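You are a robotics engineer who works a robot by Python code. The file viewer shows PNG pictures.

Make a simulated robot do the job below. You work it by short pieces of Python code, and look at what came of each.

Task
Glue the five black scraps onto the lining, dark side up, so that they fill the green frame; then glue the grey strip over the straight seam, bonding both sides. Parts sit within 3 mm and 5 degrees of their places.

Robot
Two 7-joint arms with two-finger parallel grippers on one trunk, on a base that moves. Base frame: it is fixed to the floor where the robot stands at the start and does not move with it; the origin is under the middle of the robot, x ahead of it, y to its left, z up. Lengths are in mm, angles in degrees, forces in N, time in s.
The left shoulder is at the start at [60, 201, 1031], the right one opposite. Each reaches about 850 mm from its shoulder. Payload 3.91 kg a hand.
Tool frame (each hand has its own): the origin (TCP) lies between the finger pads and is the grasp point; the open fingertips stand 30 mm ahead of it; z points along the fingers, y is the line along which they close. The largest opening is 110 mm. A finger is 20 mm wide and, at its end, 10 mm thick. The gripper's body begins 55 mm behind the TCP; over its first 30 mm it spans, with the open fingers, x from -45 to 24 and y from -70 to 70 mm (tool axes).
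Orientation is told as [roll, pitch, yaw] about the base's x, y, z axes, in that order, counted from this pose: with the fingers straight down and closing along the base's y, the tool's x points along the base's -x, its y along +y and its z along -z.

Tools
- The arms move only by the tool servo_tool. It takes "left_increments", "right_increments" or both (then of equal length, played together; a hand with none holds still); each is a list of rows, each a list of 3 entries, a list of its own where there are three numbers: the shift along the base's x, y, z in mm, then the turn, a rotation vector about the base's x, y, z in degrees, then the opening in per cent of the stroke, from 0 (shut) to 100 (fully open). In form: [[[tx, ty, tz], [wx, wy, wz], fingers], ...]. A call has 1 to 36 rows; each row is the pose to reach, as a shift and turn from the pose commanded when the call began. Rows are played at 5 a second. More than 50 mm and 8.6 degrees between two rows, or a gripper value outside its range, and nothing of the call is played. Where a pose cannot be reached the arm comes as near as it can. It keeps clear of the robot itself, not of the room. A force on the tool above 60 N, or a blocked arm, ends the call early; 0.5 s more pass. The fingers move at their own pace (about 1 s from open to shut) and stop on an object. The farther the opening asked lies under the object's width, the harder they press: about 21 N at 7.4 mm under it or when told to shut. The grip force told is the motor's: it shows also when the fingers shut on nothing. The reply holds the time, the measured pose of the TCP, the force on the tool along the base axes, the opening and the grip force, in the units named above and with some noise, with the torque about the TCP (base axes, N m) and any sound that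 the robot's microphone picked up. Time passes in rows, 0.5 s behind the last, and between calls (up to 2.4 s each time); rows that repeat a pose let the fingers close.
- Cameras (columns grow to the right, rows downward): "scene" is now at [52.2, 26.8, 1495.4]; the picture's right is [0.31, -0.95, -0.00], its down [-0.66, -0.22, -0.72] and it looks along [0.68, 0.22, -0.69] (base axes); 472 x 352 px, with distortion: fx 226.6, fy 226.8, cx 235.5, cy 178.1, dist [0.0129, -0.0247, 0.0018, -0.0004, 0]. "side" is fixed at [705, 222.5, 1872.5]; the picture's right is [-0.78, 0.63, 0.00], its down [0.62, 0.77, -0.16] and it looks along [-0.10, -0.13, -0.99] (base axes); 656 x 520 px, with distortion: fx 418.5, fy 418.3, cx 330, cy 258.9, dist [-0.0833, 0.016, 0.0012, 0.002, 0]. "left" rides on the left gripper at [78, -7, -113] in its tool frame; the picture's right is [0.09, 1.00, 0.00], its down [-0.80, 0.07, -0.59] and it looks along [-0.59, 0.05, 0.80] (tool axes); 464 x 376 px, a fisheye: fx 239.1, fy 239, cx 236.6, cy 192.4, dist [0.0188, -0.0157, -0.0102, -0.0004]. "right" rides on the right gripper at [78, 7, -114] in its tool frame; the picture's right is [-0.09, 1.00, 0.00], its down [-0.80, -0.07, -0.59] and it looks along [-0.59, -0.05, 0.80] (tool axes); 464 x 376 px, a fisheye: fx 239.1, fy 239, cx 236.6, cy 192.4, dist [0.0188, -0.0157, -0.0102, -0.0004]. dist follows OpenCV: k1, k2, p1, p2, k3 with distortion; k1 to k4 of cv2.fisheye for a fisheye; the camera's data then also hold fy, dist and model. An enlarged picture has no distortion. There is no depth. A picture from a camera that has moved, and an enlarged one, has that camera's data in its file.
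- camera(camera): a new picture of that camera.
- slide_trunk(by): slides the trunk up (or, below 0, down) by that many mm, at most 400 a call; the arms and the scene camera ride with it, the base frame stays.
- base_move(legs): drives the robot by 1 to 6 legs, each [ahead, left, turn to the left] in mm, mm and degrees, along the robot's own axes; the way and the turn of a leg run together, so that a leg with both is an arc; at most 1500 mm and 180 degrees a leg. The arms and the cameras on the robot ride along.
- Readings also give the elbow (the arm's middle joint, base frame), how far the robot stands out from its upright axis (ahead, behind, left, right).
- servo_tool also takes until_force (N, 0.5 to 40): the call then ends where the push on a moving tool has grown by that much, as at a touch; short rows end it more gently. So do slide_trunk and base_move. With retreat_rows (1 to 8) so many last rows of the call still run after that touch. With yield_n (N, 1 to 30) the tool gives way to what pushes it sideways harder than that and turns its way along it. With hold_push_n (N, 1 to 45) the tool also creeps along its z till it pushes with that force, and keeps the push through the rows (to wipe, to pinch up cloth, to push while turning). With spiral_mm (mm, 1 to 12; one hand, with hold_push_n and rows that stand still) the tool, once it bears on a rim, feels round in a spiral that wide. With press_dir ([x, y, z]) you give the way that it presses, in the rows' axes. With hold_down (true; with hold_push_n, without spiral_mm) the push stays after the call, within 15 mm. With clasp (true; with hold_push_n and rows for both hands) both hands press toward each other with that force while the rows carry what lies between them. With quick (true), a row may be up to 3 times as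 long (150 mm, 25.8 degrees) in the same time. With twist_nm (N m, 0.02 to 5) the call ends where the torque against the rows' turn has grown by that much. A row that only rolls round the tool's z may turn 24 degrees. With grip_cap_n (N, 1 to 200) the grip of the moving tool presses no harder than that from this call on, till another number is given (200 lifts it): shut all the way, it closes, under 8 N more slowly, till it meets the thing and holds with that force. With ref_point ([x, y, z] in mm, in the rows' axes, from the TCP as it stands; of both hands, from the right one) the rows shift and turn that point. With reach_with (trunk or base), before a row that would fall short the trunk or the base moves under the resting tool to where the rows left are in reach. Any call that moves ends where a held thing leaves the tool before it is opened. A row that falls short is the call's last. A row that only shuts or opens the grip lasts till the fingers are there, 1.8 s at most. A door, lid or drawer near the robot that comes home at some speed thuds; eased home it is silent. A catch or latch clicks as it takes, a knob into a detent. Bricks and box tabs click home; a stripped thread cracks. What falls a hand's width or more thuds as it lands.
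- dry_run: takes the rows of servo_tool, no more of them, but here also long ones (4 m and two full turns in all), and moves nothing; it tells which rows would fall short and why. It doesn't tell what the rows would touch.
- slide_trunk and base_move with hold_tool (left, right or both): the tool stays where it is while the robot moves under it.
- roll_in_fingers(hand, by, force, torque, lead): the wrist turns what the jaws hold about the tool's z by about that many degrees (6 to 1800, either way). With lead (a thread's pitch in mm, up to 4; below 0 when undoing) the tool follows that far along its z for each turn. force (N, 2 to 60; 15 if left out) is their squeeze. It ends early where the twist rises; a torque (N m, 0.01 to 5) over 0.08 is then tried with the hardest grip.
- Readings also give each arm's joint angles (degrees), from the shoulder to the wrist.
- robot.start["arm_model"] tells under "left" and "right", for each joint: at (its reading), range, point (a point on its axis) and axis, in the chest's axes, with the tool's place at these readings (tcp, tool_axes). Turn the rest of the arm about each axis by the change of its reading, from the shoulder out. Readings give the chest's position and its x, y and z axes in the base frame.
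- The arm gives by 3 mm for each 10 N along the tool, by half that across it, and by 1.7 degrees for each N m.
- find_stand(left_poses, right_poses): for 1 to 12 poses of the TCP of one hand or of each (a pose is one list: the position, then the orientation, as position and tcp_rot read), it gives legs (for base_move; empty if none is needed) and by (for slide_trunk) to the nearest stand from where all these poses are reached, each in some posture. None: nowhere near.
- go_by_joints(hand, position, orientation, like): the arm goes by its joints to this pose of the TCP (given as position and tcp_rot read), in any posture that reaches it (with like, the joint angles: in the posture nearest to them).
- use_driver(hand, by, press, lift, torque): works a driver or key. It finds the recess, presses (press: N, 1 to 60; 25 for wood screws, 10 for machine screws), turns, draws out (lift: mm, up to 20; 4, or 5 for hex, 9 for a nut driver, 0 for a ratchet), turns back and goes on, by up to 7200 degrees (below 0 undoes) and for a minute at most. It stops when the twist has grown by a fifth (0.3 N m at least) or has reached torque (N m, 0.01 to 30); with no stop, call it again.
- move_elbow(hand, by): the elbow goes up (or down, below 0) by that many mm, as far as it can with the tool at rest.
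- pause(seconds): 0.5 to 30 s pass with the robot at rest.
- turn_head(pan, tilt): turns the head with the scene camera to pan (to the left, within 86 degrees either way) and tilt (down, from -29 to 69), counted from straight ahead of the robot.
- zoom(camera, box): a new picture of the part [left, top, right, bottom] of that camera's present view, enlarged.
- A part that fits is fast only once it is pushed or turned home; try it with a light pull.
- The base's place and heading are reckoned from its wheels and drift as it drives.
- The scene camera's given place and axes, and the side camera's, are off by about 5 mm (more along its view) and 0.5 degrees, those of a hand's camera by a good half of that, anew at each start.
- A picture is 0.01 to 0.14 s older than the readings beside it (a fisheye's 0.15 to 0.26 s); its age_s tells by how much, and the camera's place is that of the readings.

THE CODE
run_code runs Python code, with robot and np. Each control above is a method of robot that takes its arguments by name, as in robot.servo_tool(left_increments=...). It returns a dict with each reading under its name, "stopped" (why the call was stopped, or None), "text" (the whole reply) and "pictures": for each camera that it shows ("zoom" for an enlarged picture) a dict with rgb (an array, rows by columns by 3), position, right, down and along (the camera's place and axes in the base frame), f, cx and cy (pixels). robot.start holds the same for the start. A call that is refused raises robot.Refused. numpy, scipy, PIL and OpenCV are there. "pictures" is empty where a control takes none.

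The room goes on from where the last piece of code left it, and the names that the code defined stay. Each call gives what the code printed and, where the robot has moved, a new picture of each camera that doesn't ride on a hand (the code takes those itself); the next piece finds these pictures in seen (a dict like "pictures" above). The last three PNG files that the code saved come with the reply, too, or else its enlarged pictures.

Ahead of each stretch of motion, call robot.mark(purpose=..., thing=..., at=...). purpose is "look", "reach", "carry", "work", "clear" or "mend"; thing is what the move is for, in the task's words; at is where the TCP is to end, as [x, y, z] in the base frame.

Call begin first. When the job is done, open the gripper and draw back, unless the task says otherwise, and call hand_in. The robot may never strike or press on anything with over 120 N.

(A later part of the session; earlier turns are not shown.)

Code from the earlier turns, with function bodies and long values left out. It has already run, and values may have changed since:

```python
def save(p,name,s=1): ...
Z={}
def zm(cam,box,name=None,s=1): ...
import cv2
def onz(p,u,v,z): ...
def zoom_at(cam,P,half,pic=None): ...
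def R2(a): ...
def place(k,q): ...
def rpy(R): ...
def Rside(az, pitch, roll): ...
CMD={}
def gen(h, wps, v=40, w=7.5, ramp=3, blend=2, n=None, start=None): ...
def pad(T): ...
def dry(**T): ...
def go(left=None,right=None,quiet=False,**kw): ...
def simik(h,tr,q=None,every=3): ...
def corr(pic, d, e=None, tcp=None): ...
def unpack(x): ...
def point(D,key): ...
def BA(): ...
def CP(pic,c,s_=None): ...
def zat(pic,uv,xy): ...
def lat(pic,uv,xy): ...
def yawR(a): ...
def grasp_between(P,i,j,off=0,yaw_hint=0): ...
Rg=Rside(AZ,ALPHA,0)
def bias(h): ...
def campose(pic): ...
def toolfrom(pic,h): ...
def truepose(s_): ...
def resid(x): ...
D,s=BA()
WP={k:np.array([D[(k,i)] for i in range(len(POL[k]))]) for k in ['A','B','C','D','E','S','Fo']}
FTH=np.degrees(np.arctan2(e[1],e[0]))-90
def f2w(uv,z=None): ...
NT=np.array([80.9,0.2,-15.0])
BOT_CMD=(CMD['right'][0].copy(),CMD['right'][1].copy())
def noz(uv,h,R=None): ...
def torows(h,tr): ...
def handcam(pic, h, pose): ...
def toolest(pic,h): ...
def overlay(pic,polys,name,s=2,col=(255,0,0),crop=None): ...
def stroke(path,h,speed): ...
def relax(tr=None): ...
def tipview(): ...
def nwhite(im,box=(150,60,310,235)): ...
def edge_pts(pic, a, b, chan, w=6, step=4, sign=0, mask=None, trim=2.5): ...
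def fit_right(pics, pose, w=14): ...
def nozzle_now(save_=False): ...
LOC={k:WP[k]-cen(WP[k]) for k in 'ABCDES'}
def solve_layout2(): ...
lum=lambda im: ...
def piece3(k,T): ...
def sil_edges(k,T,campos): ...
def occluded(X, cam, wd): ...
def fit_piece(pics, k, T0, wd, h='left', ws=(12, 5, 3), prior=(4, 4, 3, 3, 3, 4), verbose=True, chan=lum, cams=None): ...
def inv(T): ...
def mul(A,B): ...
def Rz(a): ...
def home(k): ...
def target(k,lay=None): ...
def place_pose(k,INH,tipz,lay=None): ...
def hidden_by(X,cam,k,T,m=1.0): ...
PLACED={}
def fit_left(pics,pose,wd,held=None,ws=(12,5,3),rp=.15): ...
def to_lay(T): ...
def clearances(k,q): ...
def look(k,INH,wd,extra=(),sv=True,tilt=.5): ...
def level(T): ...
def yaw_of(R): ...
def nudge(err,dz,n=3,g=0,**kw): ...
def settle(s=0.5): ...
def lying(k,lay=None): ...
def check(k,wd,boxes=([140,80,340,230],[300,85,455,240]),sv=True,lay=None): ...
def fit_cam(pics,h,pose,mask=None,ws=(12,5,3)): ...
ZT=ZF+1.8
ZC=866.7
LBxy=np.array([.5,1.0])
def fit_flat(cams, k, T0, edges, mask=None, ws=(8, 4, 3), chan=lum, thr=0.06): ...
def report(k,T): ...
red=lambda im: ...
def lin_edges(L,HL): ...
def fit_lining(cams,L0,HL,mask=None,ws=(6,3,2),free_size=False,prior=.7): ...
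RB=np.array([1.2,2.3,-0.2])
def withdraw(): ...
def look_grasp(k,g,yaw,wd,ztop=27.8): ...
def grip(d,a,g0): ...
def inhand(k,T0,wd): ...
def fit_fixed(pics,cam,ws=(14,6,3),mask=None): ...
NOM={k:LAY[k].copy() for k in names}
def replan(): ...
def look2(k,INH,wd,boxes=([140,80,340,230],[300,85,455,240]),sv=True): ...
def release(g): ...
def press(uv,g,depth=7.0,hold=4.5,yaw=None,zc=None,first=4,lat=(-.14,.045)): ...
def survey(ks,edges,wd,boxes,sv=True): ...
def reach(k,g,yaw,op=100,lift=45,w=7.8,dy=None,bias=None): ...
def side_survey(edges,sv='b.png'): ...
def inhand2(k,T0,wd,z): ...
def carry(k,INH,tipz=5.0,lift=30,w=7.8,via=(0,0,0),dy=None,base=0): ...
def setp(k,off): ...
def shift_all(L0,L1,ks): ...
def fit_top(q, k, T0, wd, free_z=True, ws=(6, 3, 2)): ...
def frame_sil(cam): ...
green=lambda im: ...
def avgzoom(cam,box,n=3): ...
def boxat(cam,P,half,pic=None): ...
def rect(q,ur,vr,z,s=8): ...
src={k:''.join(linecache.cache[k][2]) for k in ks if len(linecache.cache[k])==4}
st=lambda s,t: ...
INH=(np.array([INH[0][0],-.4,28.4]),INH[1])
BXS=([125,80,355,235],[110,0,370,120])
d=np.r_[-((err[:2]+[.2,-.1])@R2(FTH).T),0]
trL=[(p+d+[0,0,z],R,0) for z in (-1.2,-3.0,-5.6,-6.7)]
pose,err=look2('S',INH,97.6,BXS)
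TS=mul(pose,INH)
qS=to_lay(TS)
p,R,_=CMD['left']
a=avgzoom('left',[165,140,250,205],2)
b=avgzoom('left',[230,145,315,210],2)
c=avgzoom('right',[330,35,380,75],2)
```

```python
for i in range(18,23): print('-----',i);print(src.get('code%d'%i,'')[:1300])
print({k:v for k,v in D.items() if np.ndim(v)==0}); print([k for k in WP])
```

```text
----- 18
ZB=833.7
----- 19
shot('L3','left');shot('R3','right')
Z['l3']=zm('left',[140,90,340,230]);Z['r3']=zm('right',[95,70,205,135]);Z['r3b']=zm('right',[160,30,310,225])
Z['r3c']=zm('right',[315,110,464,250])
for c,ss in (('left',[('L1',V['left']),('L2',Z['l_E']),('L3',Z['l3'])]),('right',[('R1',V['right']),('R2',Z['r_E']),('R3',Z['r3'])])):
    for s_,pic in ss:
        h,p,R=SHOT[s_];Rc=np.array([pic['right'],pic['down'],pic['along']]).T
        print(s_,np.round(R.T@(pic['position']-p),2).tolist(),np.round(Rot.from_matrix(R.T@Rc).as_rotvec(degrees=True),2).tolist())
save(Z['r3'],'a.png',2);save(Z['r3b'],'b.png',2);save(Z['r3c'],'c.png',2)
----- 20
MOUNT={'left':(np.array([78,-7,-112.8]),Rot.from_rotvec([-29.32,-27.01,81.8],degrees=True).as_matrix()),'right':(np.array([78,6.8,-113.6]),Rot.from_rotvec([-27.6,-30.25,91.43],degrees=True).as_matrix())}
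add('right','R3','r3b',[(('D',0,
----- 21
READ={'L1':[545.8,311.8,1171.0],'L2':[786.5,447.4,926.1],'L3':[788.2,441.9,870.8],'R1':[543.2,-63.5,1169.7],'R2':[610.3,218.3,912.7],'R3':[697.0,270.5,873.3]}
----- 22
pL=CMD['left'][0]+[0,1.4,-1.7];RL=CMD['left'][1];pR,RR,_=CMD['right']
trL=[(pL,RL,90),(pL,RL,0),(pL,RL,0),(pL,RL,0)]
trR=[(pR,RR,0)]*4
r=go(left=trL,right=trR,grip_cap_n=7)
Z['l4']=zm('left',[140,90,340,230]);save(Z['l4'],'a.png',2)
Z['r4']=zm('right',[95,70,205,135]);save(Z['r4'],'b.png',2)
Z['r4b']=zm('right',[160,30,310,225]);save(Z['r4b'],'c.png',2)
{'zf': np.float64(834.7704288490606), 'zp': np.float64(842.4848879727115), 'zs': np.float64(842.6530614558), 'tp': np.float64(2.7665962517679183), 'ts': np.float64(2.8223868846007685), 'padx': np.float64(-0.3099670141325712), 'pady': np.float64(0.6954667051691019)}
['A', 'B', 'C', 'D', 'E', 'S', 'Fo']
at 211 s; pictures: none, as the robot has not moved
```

```python
p,R,g=CMD['left'];PARK=np.array([625,470,985.])
trL=gen('left',[(p+[1,0,26],R,g),(np.array([615,300,935.]),yawR(-97),100),(PARK,yawR(-90),100)],v=[12,36,40])
p0=BOT_CMD[0]
wp=[(np.array([630,95,962.]),Rside(44,20,-110),0),(np.array([668,215,952.]),Rside(36,18,-40),0),(p0+[-3,-3,42],Rg,0),(p0+[0,0,11],Rg,0)]
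trR=gen('right',wp,v=[35,35,35,12],w=8)
print(len(trL),len(trR));simik('right',trR,every=4)
r=dry(left=trL,right=trR)
T_=pad({'left':trL,'right':trR})
for a,b in list(zip(T_['left'],T_['right']))[::2]:
    Rr=b[1];pts=np.array([NT,[100,7,-114],[-45,70,-55],[-45,-70,-55],[24,70,-55],[24,-70,-55],[-42,0,20]])@Rr.T+b[0]
    print(np.round(a[0]),np.round(b[0]),'lowest',round(pts[:,2].min()),'max y',round(pts[:,1].max()))
```

```text
13 29
0 [612.4 -42.2 950.2] [-44.5  49.4 -64.9 135.4 -61.  -82.1  34.4] 0.0 elbow [ 426.8  -58.2 1300. ]
4 [619.5  13.7 955. ] [-50.5  47.  -54.4 135.6 -47.5 -71.2  57.5] 0.0 elbow [ 400.9  -51.3 1313.5]
8 [628.2  80.7 960.7] [-55.2  45.5 -40.8 132.1 -29.8 -57.6  82. ] 0.0 elbow [ 381.1  -46.9 1322.1]
12 [642.6 134.9 958.7] [-53.9  48.1 -28.1 125.6 -13.4 -51.7 102.2] 0.0 elbow [ 391.9  -38.2 1313.4]
16 [658.7 185.6 954.4] [-51.5  52.  -16.9 117.2   2.8 -47.4 119.4] 0.0 elbow [ 409.5  -27.5 1298.7]
20 [676.2 231.7 941. ] [-47.9  58.1  -6.9 107.4  17.1 -46.6 135.2] 0.0 elbow [ 436.1  -12.8 1272.4]
24 [694.1 267.7 912.9] [-43.6  66.6   1.9  97.3  26.3 -49.8 149.6] 0.0 elbow [ 468.6    3.2 1231. ]
28 [697.7 272.3 885.3] [-42.5  71.1   2.3  94.8  24.8 -51.7 152. ] 0.0 elbow [ 479.8   13.7 1208.4]
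29 rows: every row is in reach
[610. 202. 864.] [612. -42. 950.] lowest 881 max y -21
[611. 203. 880.] [615. -20. 952.] lowest 886 max y -4
[613. 241. 907.] [620.  14. 955.] lowest 897 max y 28
[615. 305. 935.] [624.  47. 958.] lowest 912 max y 67
[620. 378. 958.] [628.  81. 961.] lowest 910 max y 114
[624. 445. 978.] [635. 110. 961.] lowest 910 max y 154
[625. 470. 985.] [643. 135. 959.] lowest 907 max y 187
[625. 470. 985.] [651. 160. 957.] lowest 897 max y 215
[625. 470. 985.] [659. 186. 954.] lowest 892 max y 238
[625. 470. 985.] [667. 211. 951.] lowest 892 max y 257
[625. 470. 985.] [676. 232. 941.] lowest 888 max y 267
[625. 470. 985.] [686. 252. 928.] lowest 883 max y 287
[625. 470. 985.] [694. 268. 913.] lowest 867 max y 305
[625. 470. 985.] [697. 272. 893.] lowest 847 max y 309
[625. 470. 985.] [698. 272. 885.] lowest 839 max y 310
at 211 s; pictures: scene, side
```

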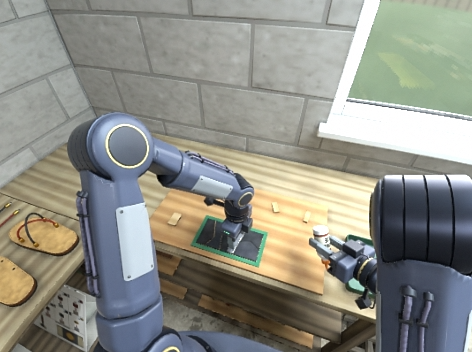

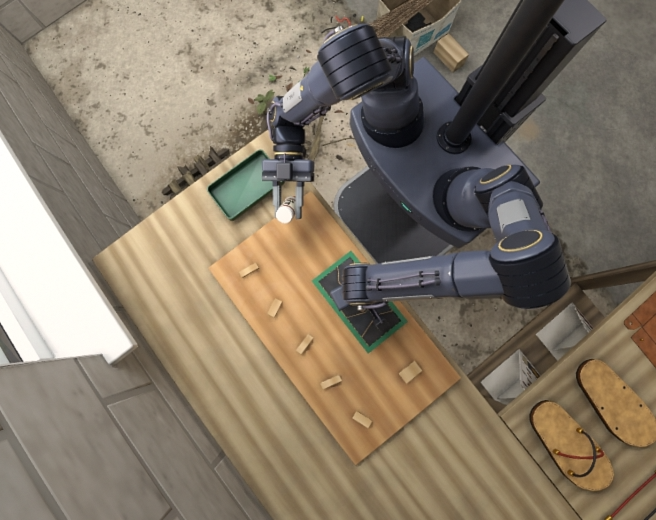

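```python
robot.mark(purpose='clear',thing='grey strip',at=PARK.tolist())
go(left=trL);r=settle()
c=avgzoom('right',[330,35,380,75],2);c['rgb']=np.clip((c['rgb']/255.)**.7*255,0,255).astype(np.uint8);save(c,'c.png',2)
sp=avgzoom('side',boxat('side',f2w((0,0),ZT),62));sc=avgzoom('scene',boxat('scene',f2w((0,0),ZT),39))
PLACED['S']=(np.r_[TS[0][:2],ZT+2.85],Rz(qS[2]+FTH))
qs=fit_fixed([sp],'side')[0];qc=fit_fixed([sc],'scene')[0]
save(rect(qs,(-66,66),(-116,116),ZT,6),'a.png');save(sc,'b.png',2)
```

```text
t 214.1 stopped: None chest [184.7, 51.9, 1030.7]
left [623.0, 470.2, 985.2] [0.2, -0.3, -90.3] F [-0.4, -0.4, 0.4] w 109.9 gf 0.0 q [25.7, 18.7, 5.4, 89.2, -22.1, 66.3, -103.1] cmd [625. 470. 985.]
t 214.6 stopped: None chest [184.7, 51.9, 1030.7]
left [623.1, 469.8, 985.2] [0.2, -0.2, -90.4] F [0.6, 0.0, -0.1] w 109.9 gf 0.0 q [25.6, 18.6, 5.4, 89.2, -22.1, 66.2, -103.0] cmd [625. 470. 985.]
side fit [-0.25, 0.04, 0.01, 0.04, -0.76, -0.02] 0.19 272
scene fit [-0.68, 0.4, 0.31, -0.37, -0.23, -0.13] 0.01 229
at 215 s; pictures: scene, side, c.png, a.png, b.png
```

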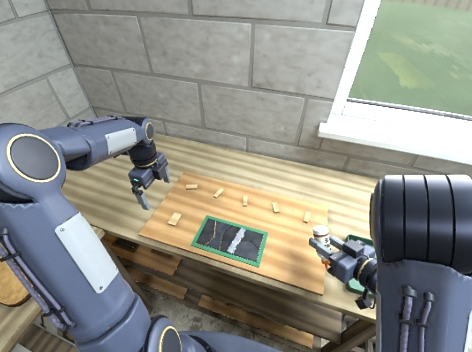

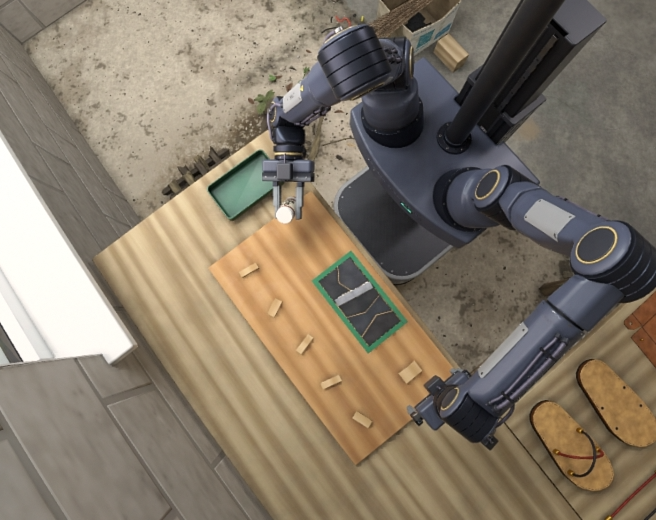

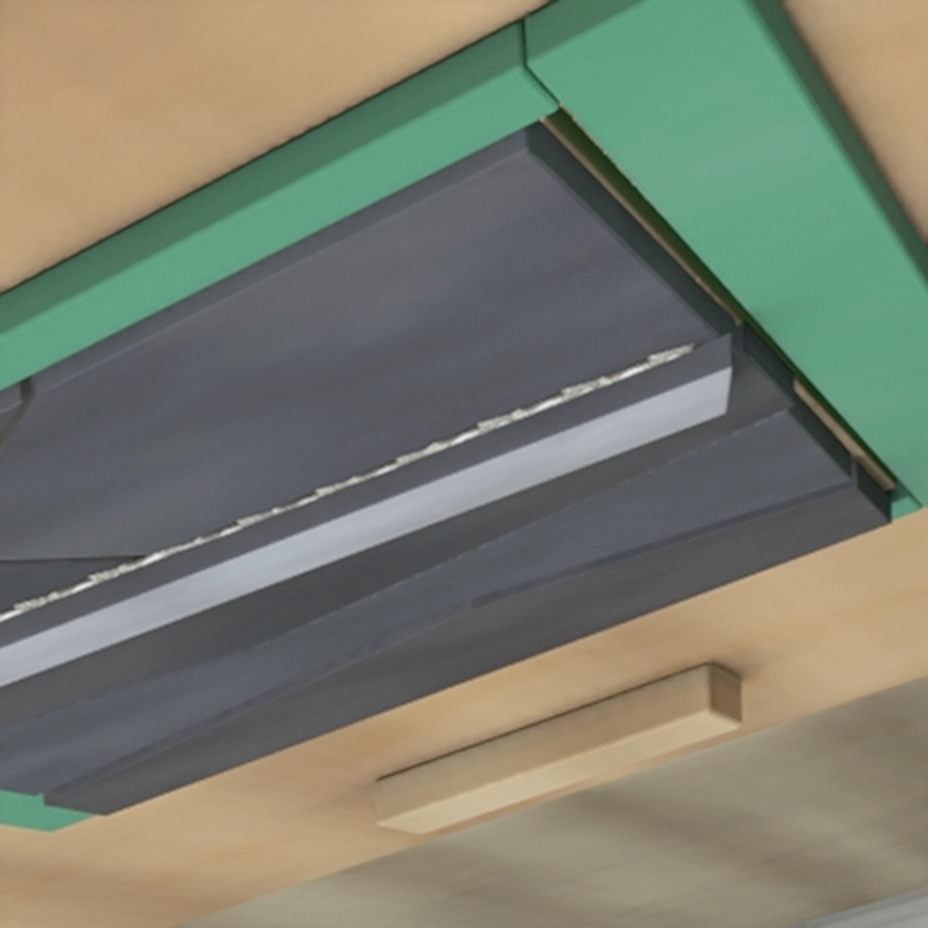

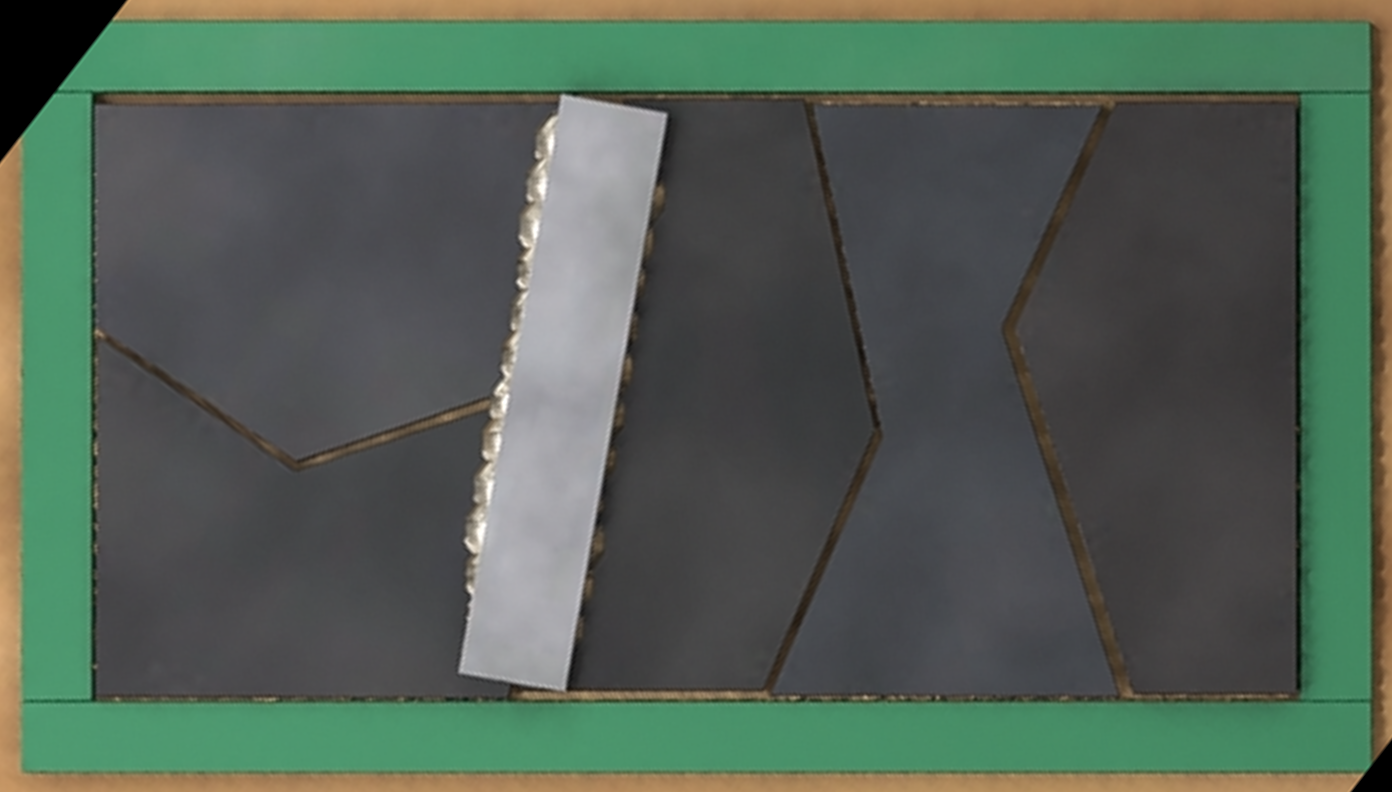

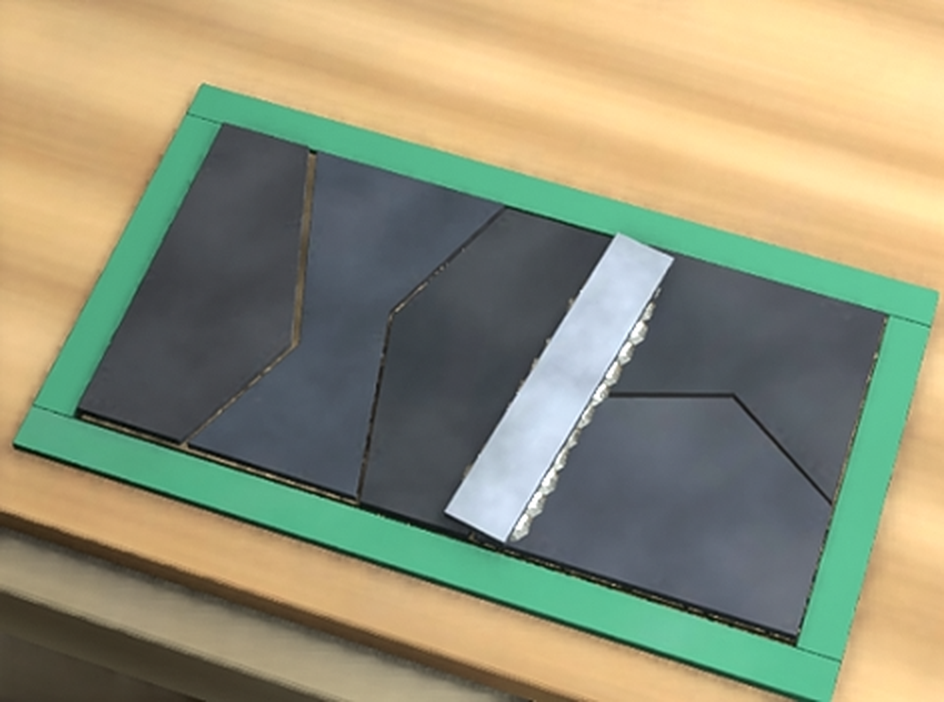

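```python
b0=avgzoom('right',[328,52,358,76],3)
xy=f2w((0,79))+LBxy;zc=ZC+1;Rp=yawR(-90.7)
trL=gen('left',[(np.r_[xy+[1,14],zc+30],Rp,42),(np.r_[xy,zc+5],Rp,42)],v=[36,14])+[(np.r_[xy+np.array([-.14,0])*max(0,-d),zc+d],Rp,42) for d in (2,-.3,-3.4,-6.4,-8.5)]
r=dry(left=trL);assert 'every row' in r['text']
robot.mark(purpose='mend',thing='fifth black scrap, standing 1 mm high: press it again',at=np.r_[xy,zc].tolist())
go(left=trL,grip_cap_n=200);r=settle(4.5);print(r['left_mean force'])
b1=avgzoom('right',[328,52,358,76],3)
gam=lambda p:np.clip((p['rgb']/255.)**.7*255,0,255).astype(np.uint8)
save(np.hstack([gam(b0),gam(b1)]),'a.png',1.6)
save(gam(avgzoom('right',[330,35,385,79],2)),'b.png',2)
```

```text
15 rows: every row is in reach
t 217.7 stopped: None chest [185.4, 50.6, 1030.7]
left [613.5, 299.3, 867.6] [0.2, 0.0, -90.9] F [-1.8, 2.7, 22.0] w 45.8 gf 0.1 q [10.1, 29.8, 6.8, 109.9, -34.7, 44.2, -69.2] cmd [611.9 301.8 859.2]
t 222.2 stopped: None chest [185.4, 50.5, 1030.4]
left [614.0, 299.1, 867.6] [0.2, 0.0, -91.0] F [-0.3, 1.3, 21.1] w 45.8 gf 0.0 q [10.1, 29.9, 6.8, 109.8, -34.7, 44.3, -69.3] cmd [611.9 301.8 859.2]
[-0.94, 1.77, 22.11]
at 222 s; pictures: scene, side, a.png, b.png
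```

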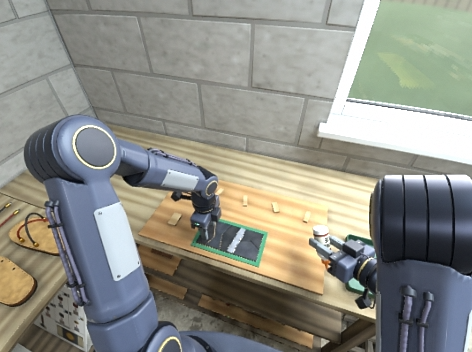

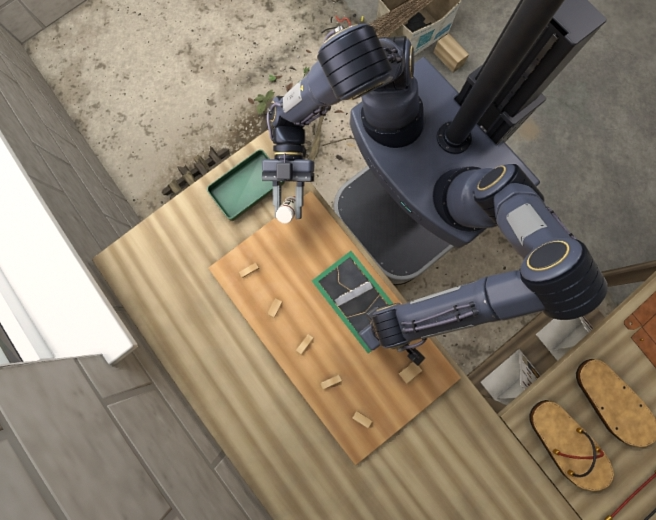

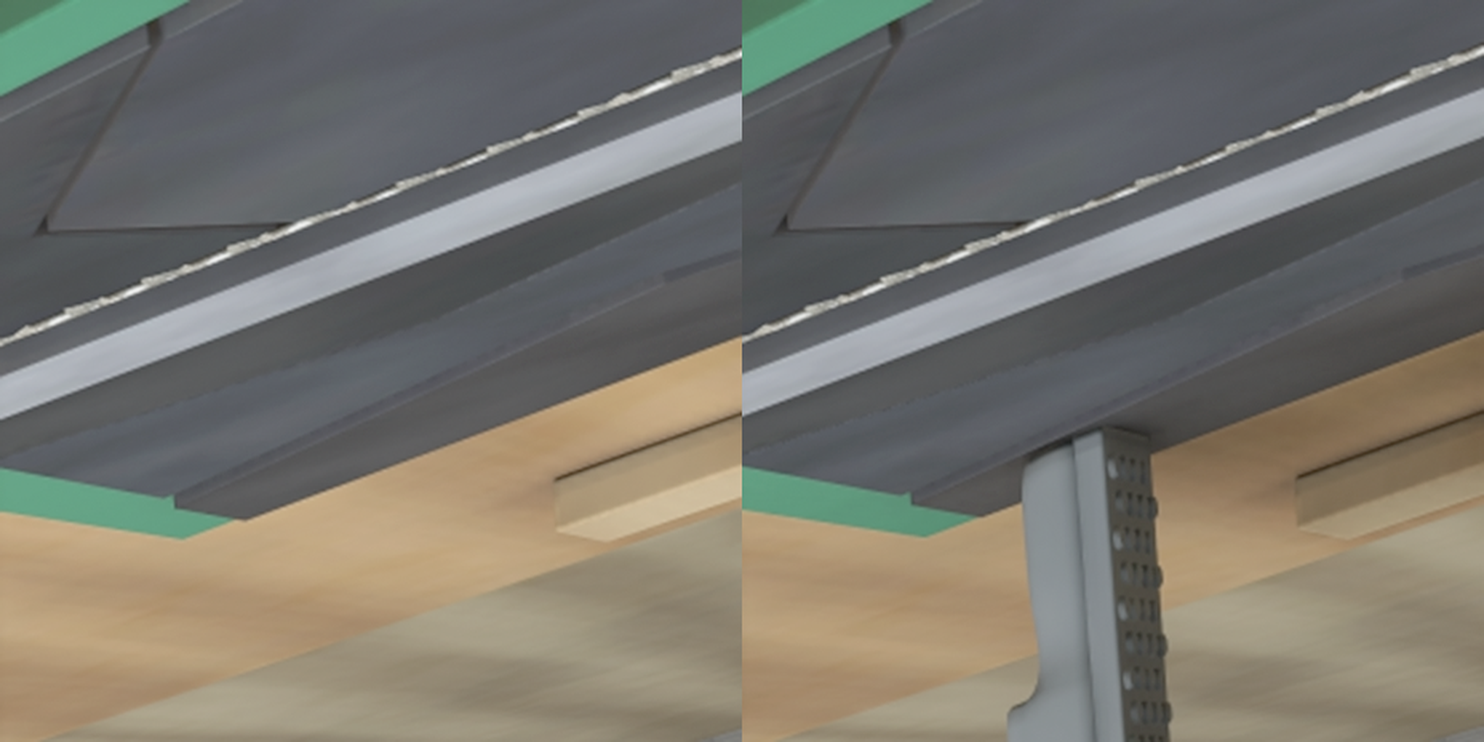

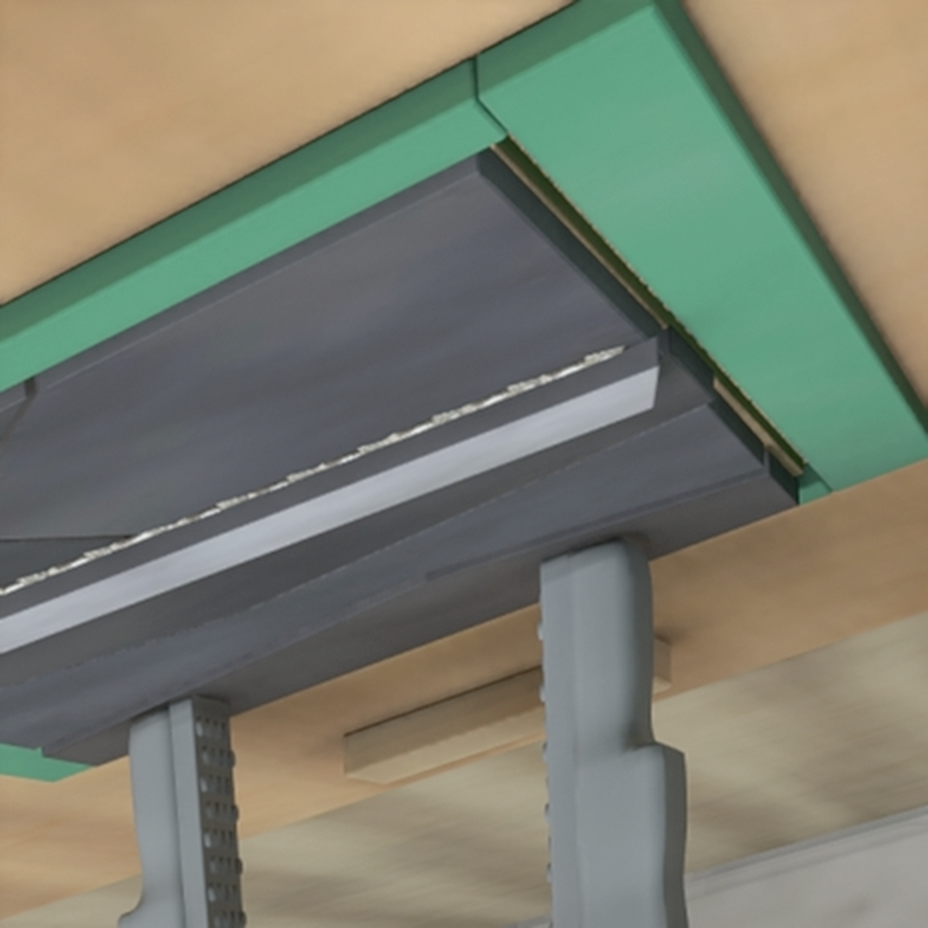

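```python
p,R,g=CMD['left']
trL=gen('left',[(p+[1,0,28],R,g),(np.array([618,380,940.]),R,100),(PARK,yawR(-90),100)],v=[12,32,32])
trR=gen('right',wp,v=[35,35,35,12],w=8)
r=dry(left=trL,right=trR);assert 'every row' in r['text']
robot.mark(purpose='carry',thing='glue bottle back to its place, upright; left hand clear',at=trR[-1][0].tolist())
go(left=trL,right=trR,grip_cap_n=7);r=settle();print(r['right_position'],r['right_tcp_rot'],r['right_contact_force'],r['right_grip_width'],rpy(Rg))
Bp=np.array([704.3,275.1,890])
a=zoom_at('scene',Bp-[30,20,0],42);save(a,'a.png',2)
pl=robot.camera(camera='left')['pictures']['left'];save(pl,'b.png',2)
c=zoom_at('side',Bp-[30,20,0],60);save(c,'c.png',1.5)
```

```text
29 rows: every row is in reach
t 229.1 stopped: None chest [185.7, 51.7, 1030.2]
left [623.8, 469.1, 984.1] [-0.2, -0.4, -90.2] F [-0.3, 0.1, -0.3] w 109.9 gf 0.1 q [26.8, 19.0, 7.2, 88.6, -22.8, 67.2, -102.5] cmd [625. 470. 985.]
right [696.0, 269.3, 885.7] [0.9, 72.4, -148.9] F [-0.7, -0.2, -0.9] w 37.7 gf 7.0 q [-43.2, 69.9, 1.2, 96.4, 24.6, -51.2, 152.9] cmd [697.7 272.3 885.3]
t 229.6 stopped: None chest [185.8, 51.7, 1030.2]
left [623.8, 469.2, 984.1] [-0.2, -0.4, -90.2] F [-0.6, 0.6, 0.2] w 109.9 gf 0.0 q [26.8, 19.0, 7.2, 88.6, -22.8, 67.2, -102.5] cmd [625. 470. 985.]
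[694.9, 270.5, 884.1] [0.9, 72.5, -148.9] [-0.4, -0.9, -0.7] 37.7 [   0.   73. -150.]
at 230 s; pictures: scene, side, a.png, b.png, c.png
```

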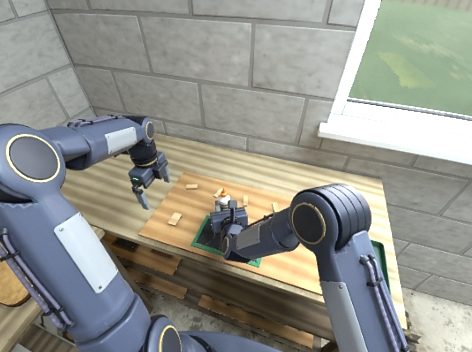

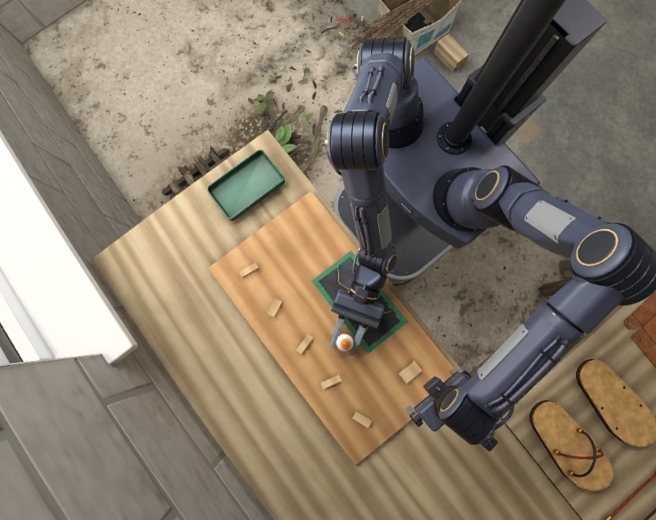

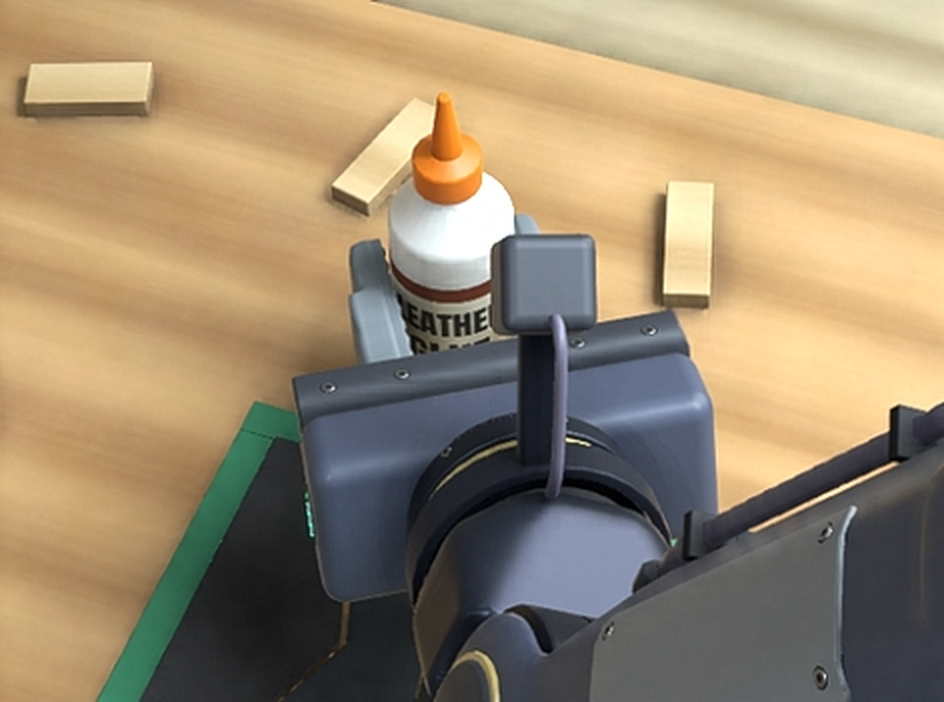

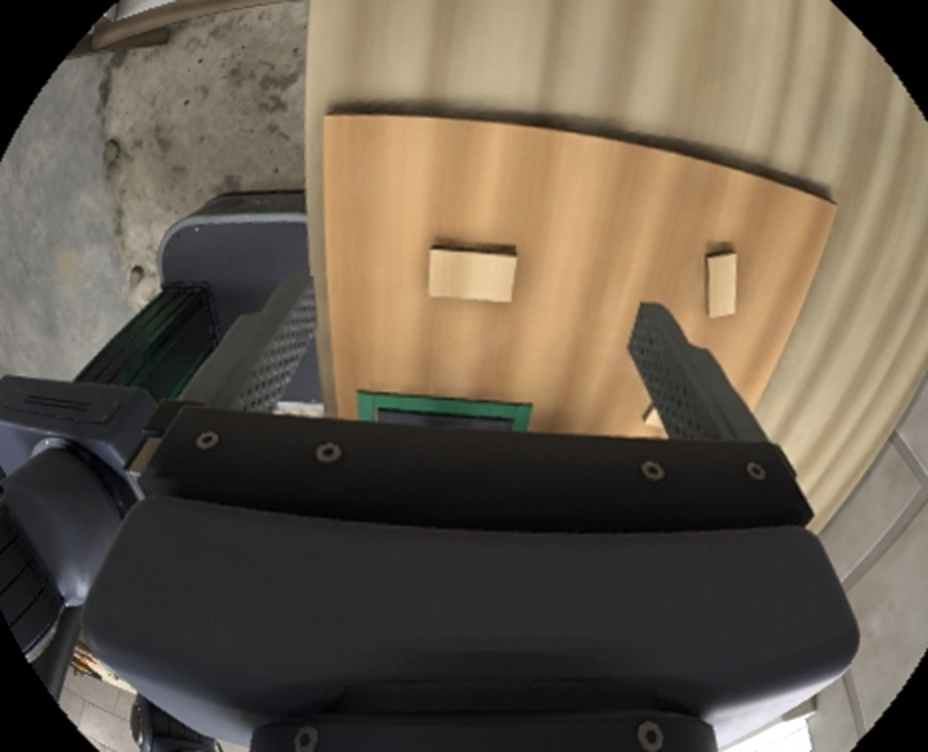

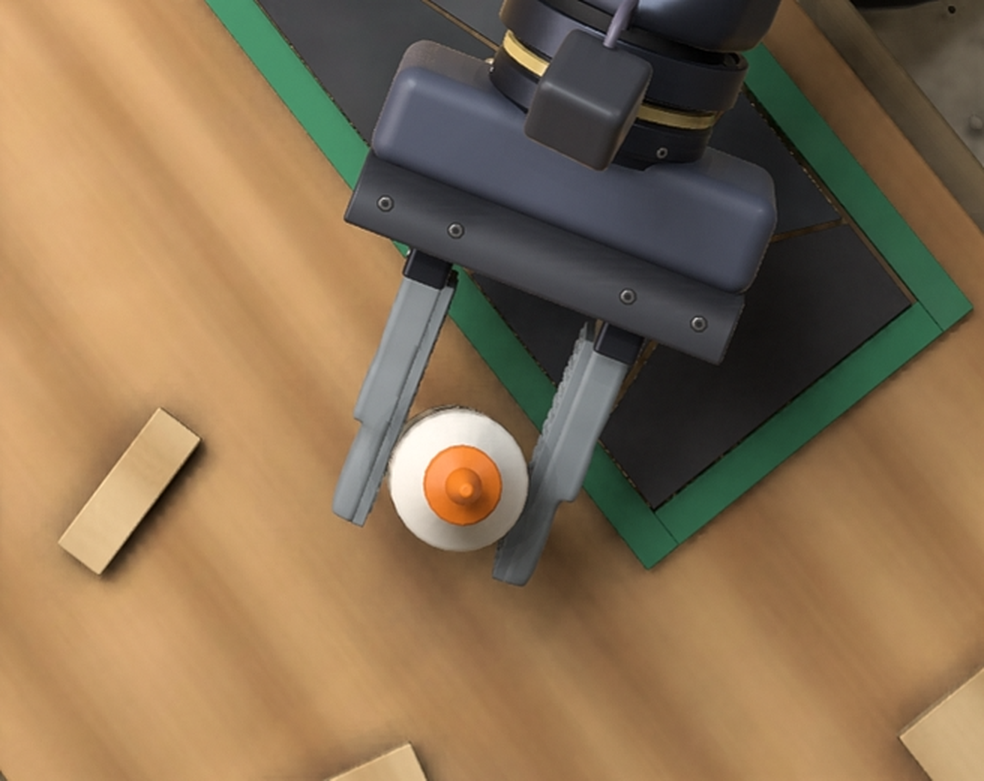

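```python
p,R,_=CMD['right']
trR=[(p+[min(1,-d/6)*1.0,min(1,-d/6)*.5,d],R,0) for d in (-3,-6.5,-9,-10.5,-11.7,-12.7)]
robot.mark(purpose='carry',thing='glue bottle down onto its place',at=BOT_CMD[0].tolist())
r=go(right=trR,until_force=3,grip_cap_n=7)
print(r['text'][:200]);print(r['right_position'],r['right_tcp_rot'],r['right_contact_force'],r['right_wrist_torque'])
save(zm('right',[130,30,340,240]),'a.png',1.6);save(Z['r4b'],'b.png',1.6)
```

```text
t 231.3 stopped: stopped in row 6 (right hand): the force on the tool changed by as much as was asked; the commanded pose now lies on the row's line, as far along as the tool got chest [185.7, 51.8, 1030.2]
right [695.9, 270.2, 874.3] [0.8, 72.5, -148.9] F [0.1, 0.6, 0.4] w 37.7 gf 7.3 q [-42.5, 71.6, 1.4, 95.5, 23.6, -52.0, 153.4] cmd [695.9 270.2 874.3]
clock: 231.3
left_position: [623.8, 469.3, 984.0]
left_tcp_rot: [-0.2, -0.4, -90.2]
left_contact_force: [0.0, -0.2, 0.1]
left_wrist_torque: [-0.01, -0.04, -0.01]
left_grip_width: 109.9
left_finger_for
[695.9, 270.2, 874.3] [0.8, 72.5, -148.9] [0.1, 0.6, 0.4] [0.04, 0.01, 0.01]
at 231 s; pictures: scene, side, a.png, b.png
```

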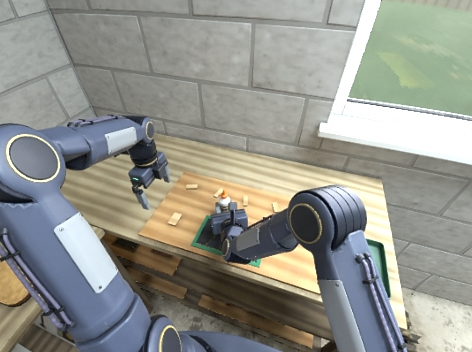

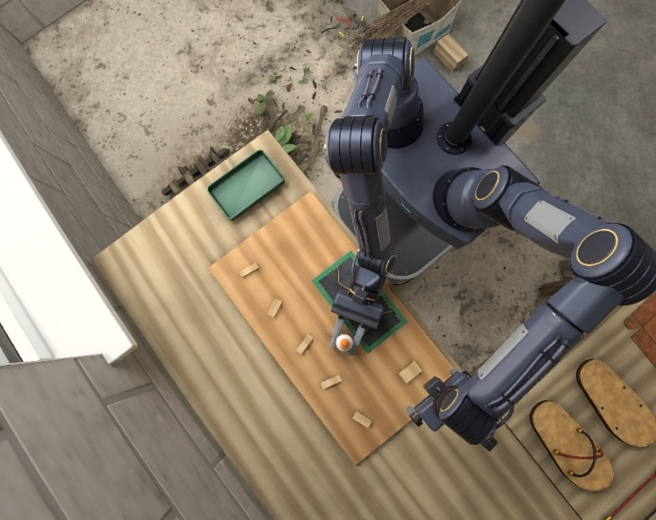

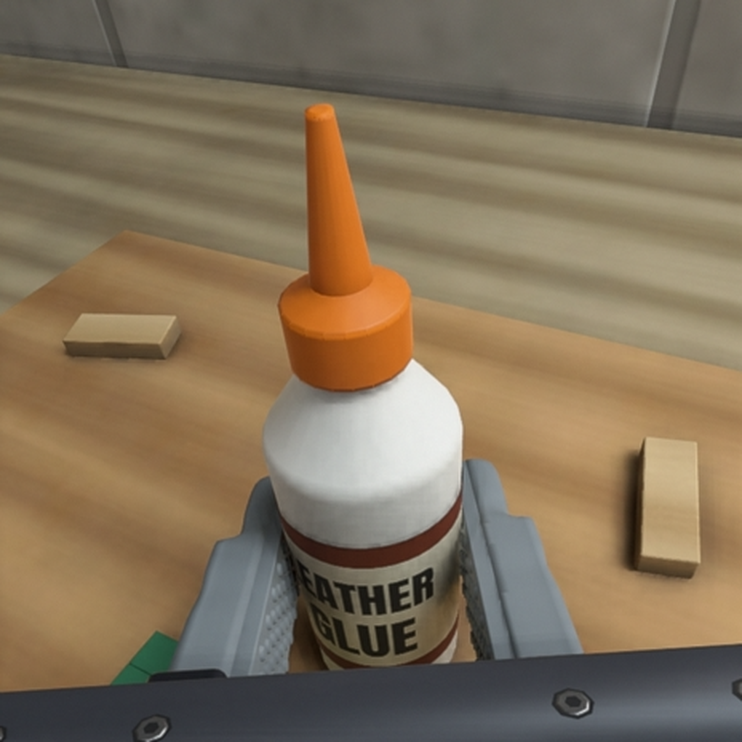

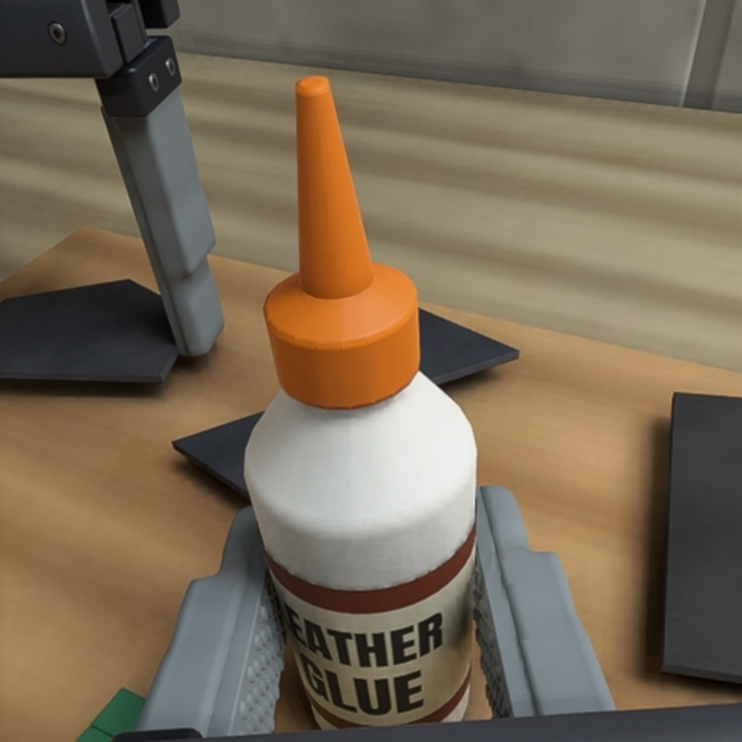

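```python
p,R,_=CMD['right'];z=R[:,2]
END=np.array([585,40,985.])
trR=[(p,R,62)]*3+gen('right',[(p-62*z+[0,0,14],R,62),(END,R,100)],v=[18,36],start=(p,R,62))
r=dry(right=trR);assert 'every row' in r['text']
robot.mark(purpose='clear',thing='glue bottle',at=END.tolist())
r=go(right=trR);r=settle()
sp=avgzoom('side',boxat('side',f2w((15,0),ZT),70));sc=avgzoom('scene',boxat('scene',f2w((30,0),ZT+20),50))
save(sp,'a.png',1.6);save(sc,'b.png',2)
save(robot.camera(camera='right')['pictures']['right'],'c.png',2)
```

```text
16 rows: every row is in reach
t 235.5 stopped: None chest [184.6, 50.8, 1029.9]
right [587.0, 39.0, 983.5] [0.2, 72.6, -149.5] F [0.2, 0.8, 0.6] w 109.9 gf 0.2 q [-26.2, 29.4, 1.9, 145.2, 5.6, -58.3, 159.0] cmd [585.  40. 985.]
t 236.0 stopped: None chest [184.6, 50.8, 1029.9]
left [623.8, 468.9, 984.1] [-0.2, -0.4, -90.1] F [0.2, -0.3, -1.1] w 109.9 gf 0.1 q [26.9, 19.1, 7.2, 88.4, -22.7, 67.3, -102.6] cmd [625. 470. 985.]
at 236 s; pictures: scene, side, a.png, b.png, c.png
```

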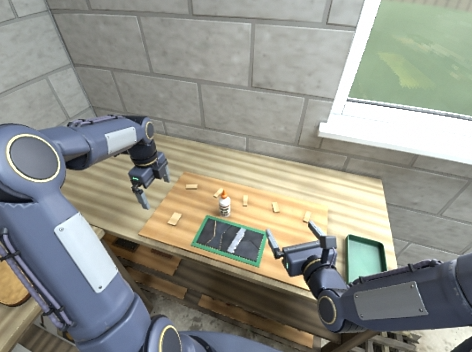

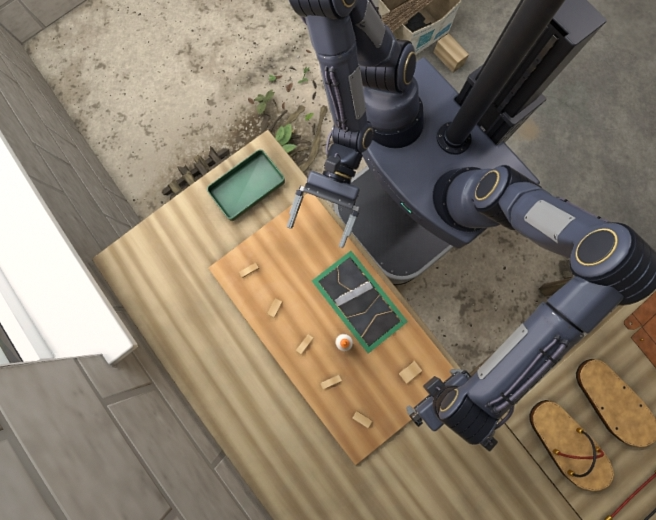

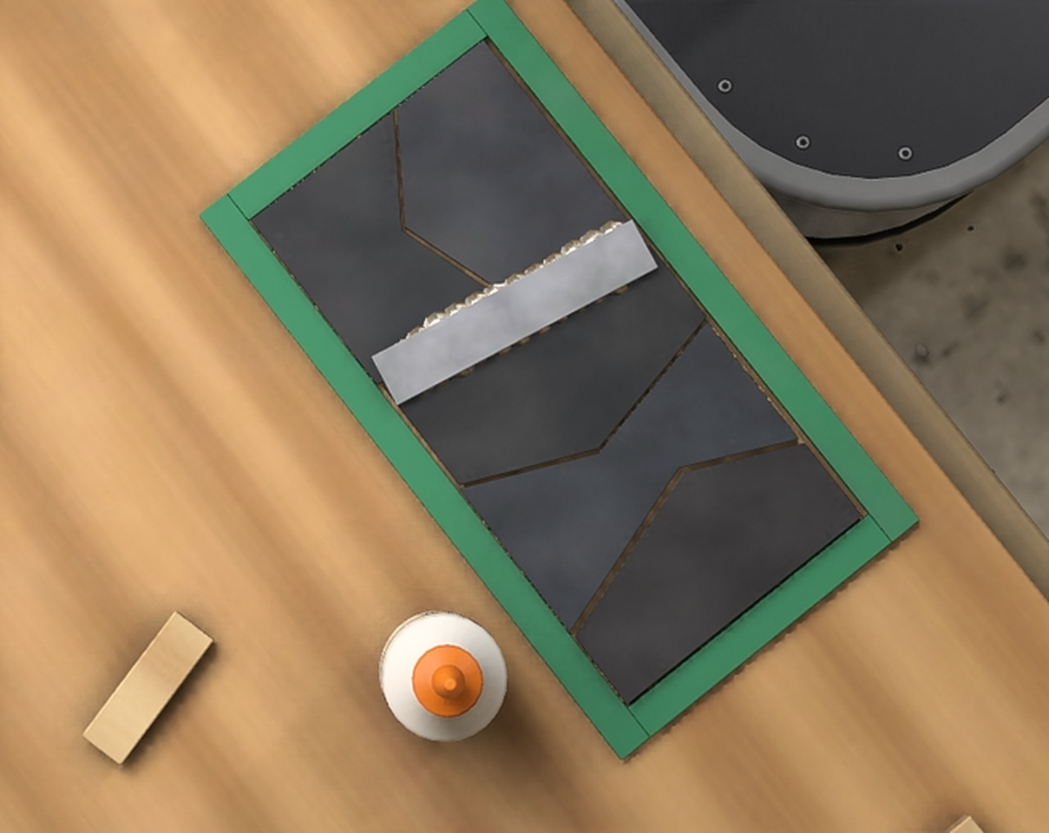

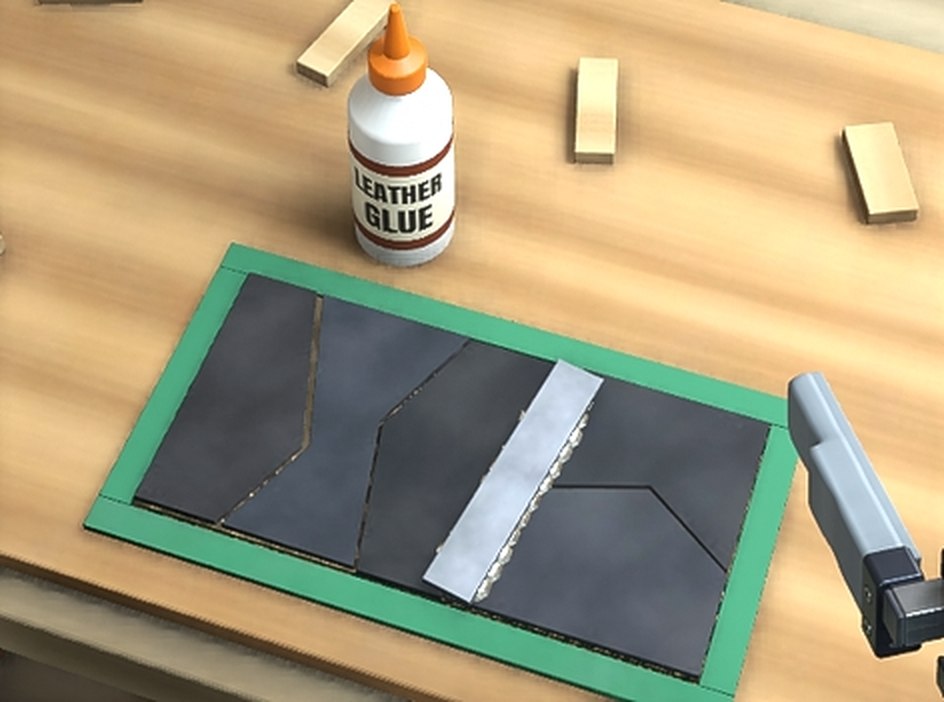

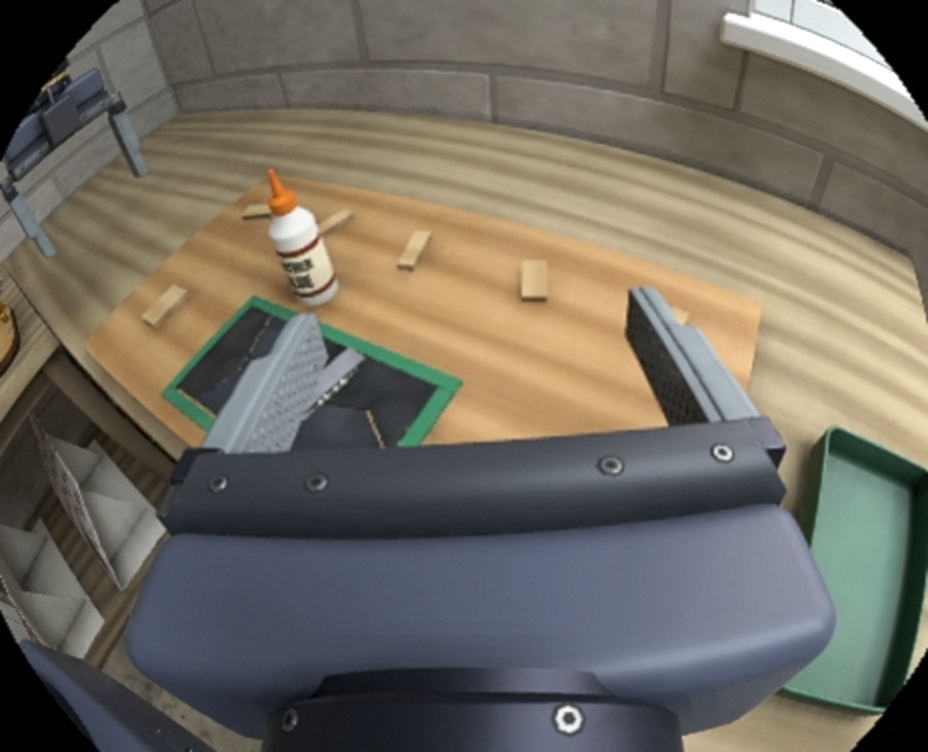

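```python
sp=avgzoom('side',boxat('side',f2w((0,0),ZT),64),4);qs=fit_fixed([sp],'side')[0]
im=rect(qs,(-66,66),(-116,116),ZT,6).copy()
for k in 'EBADCS':
    Pn=place(k,NOM[k]);pts=np.c_[(Pn[:,1]+116)*6,(Pn[:,0]+66)*6]
    cv2.polylines(im,[np.round(pts*8).astype(np.int32)],True,(255,40,40),1,cv2.LINE_AA,3)
save(im,'a.png')
print('bottle nozzle',onz(qs,[0,0],0) if False else '')
for k in 'EBADC':
    under=lambda X,j:not hidden_by(X,qs['position'],'S',PLACED['S'],4)
    try:
        T=fit_flat([qs],k,PLACED[k],range(len(LOC[k])),mask=under,ws=(3,2,1.5),thr=.03);q=to_lay(T)-NOM[k];q[2]=(q[2]+180)%360-180;print(k,np.round(q,2))
    except Exception as e: print(k,e)
```

```text
side fit [-0.32, 0.1, -0.03, 0.03, -0.96, -0.02] 0.05 270
bottle nozzle 
flat fit res 0.09 55
E [0.5 0.4 0.1]
flat fit res 0.51 55
B [ 0.6 -0.1 -0. ]
flat fit res 0.49 76
A [0.2 0.7 0.3]
flat fit res 0.38 88
D [ 1.6 -0.4  0.1]
flat fit res 0.05 67
C [0.3 1.1 0. ]
at 236 s; pictures: a.png
```

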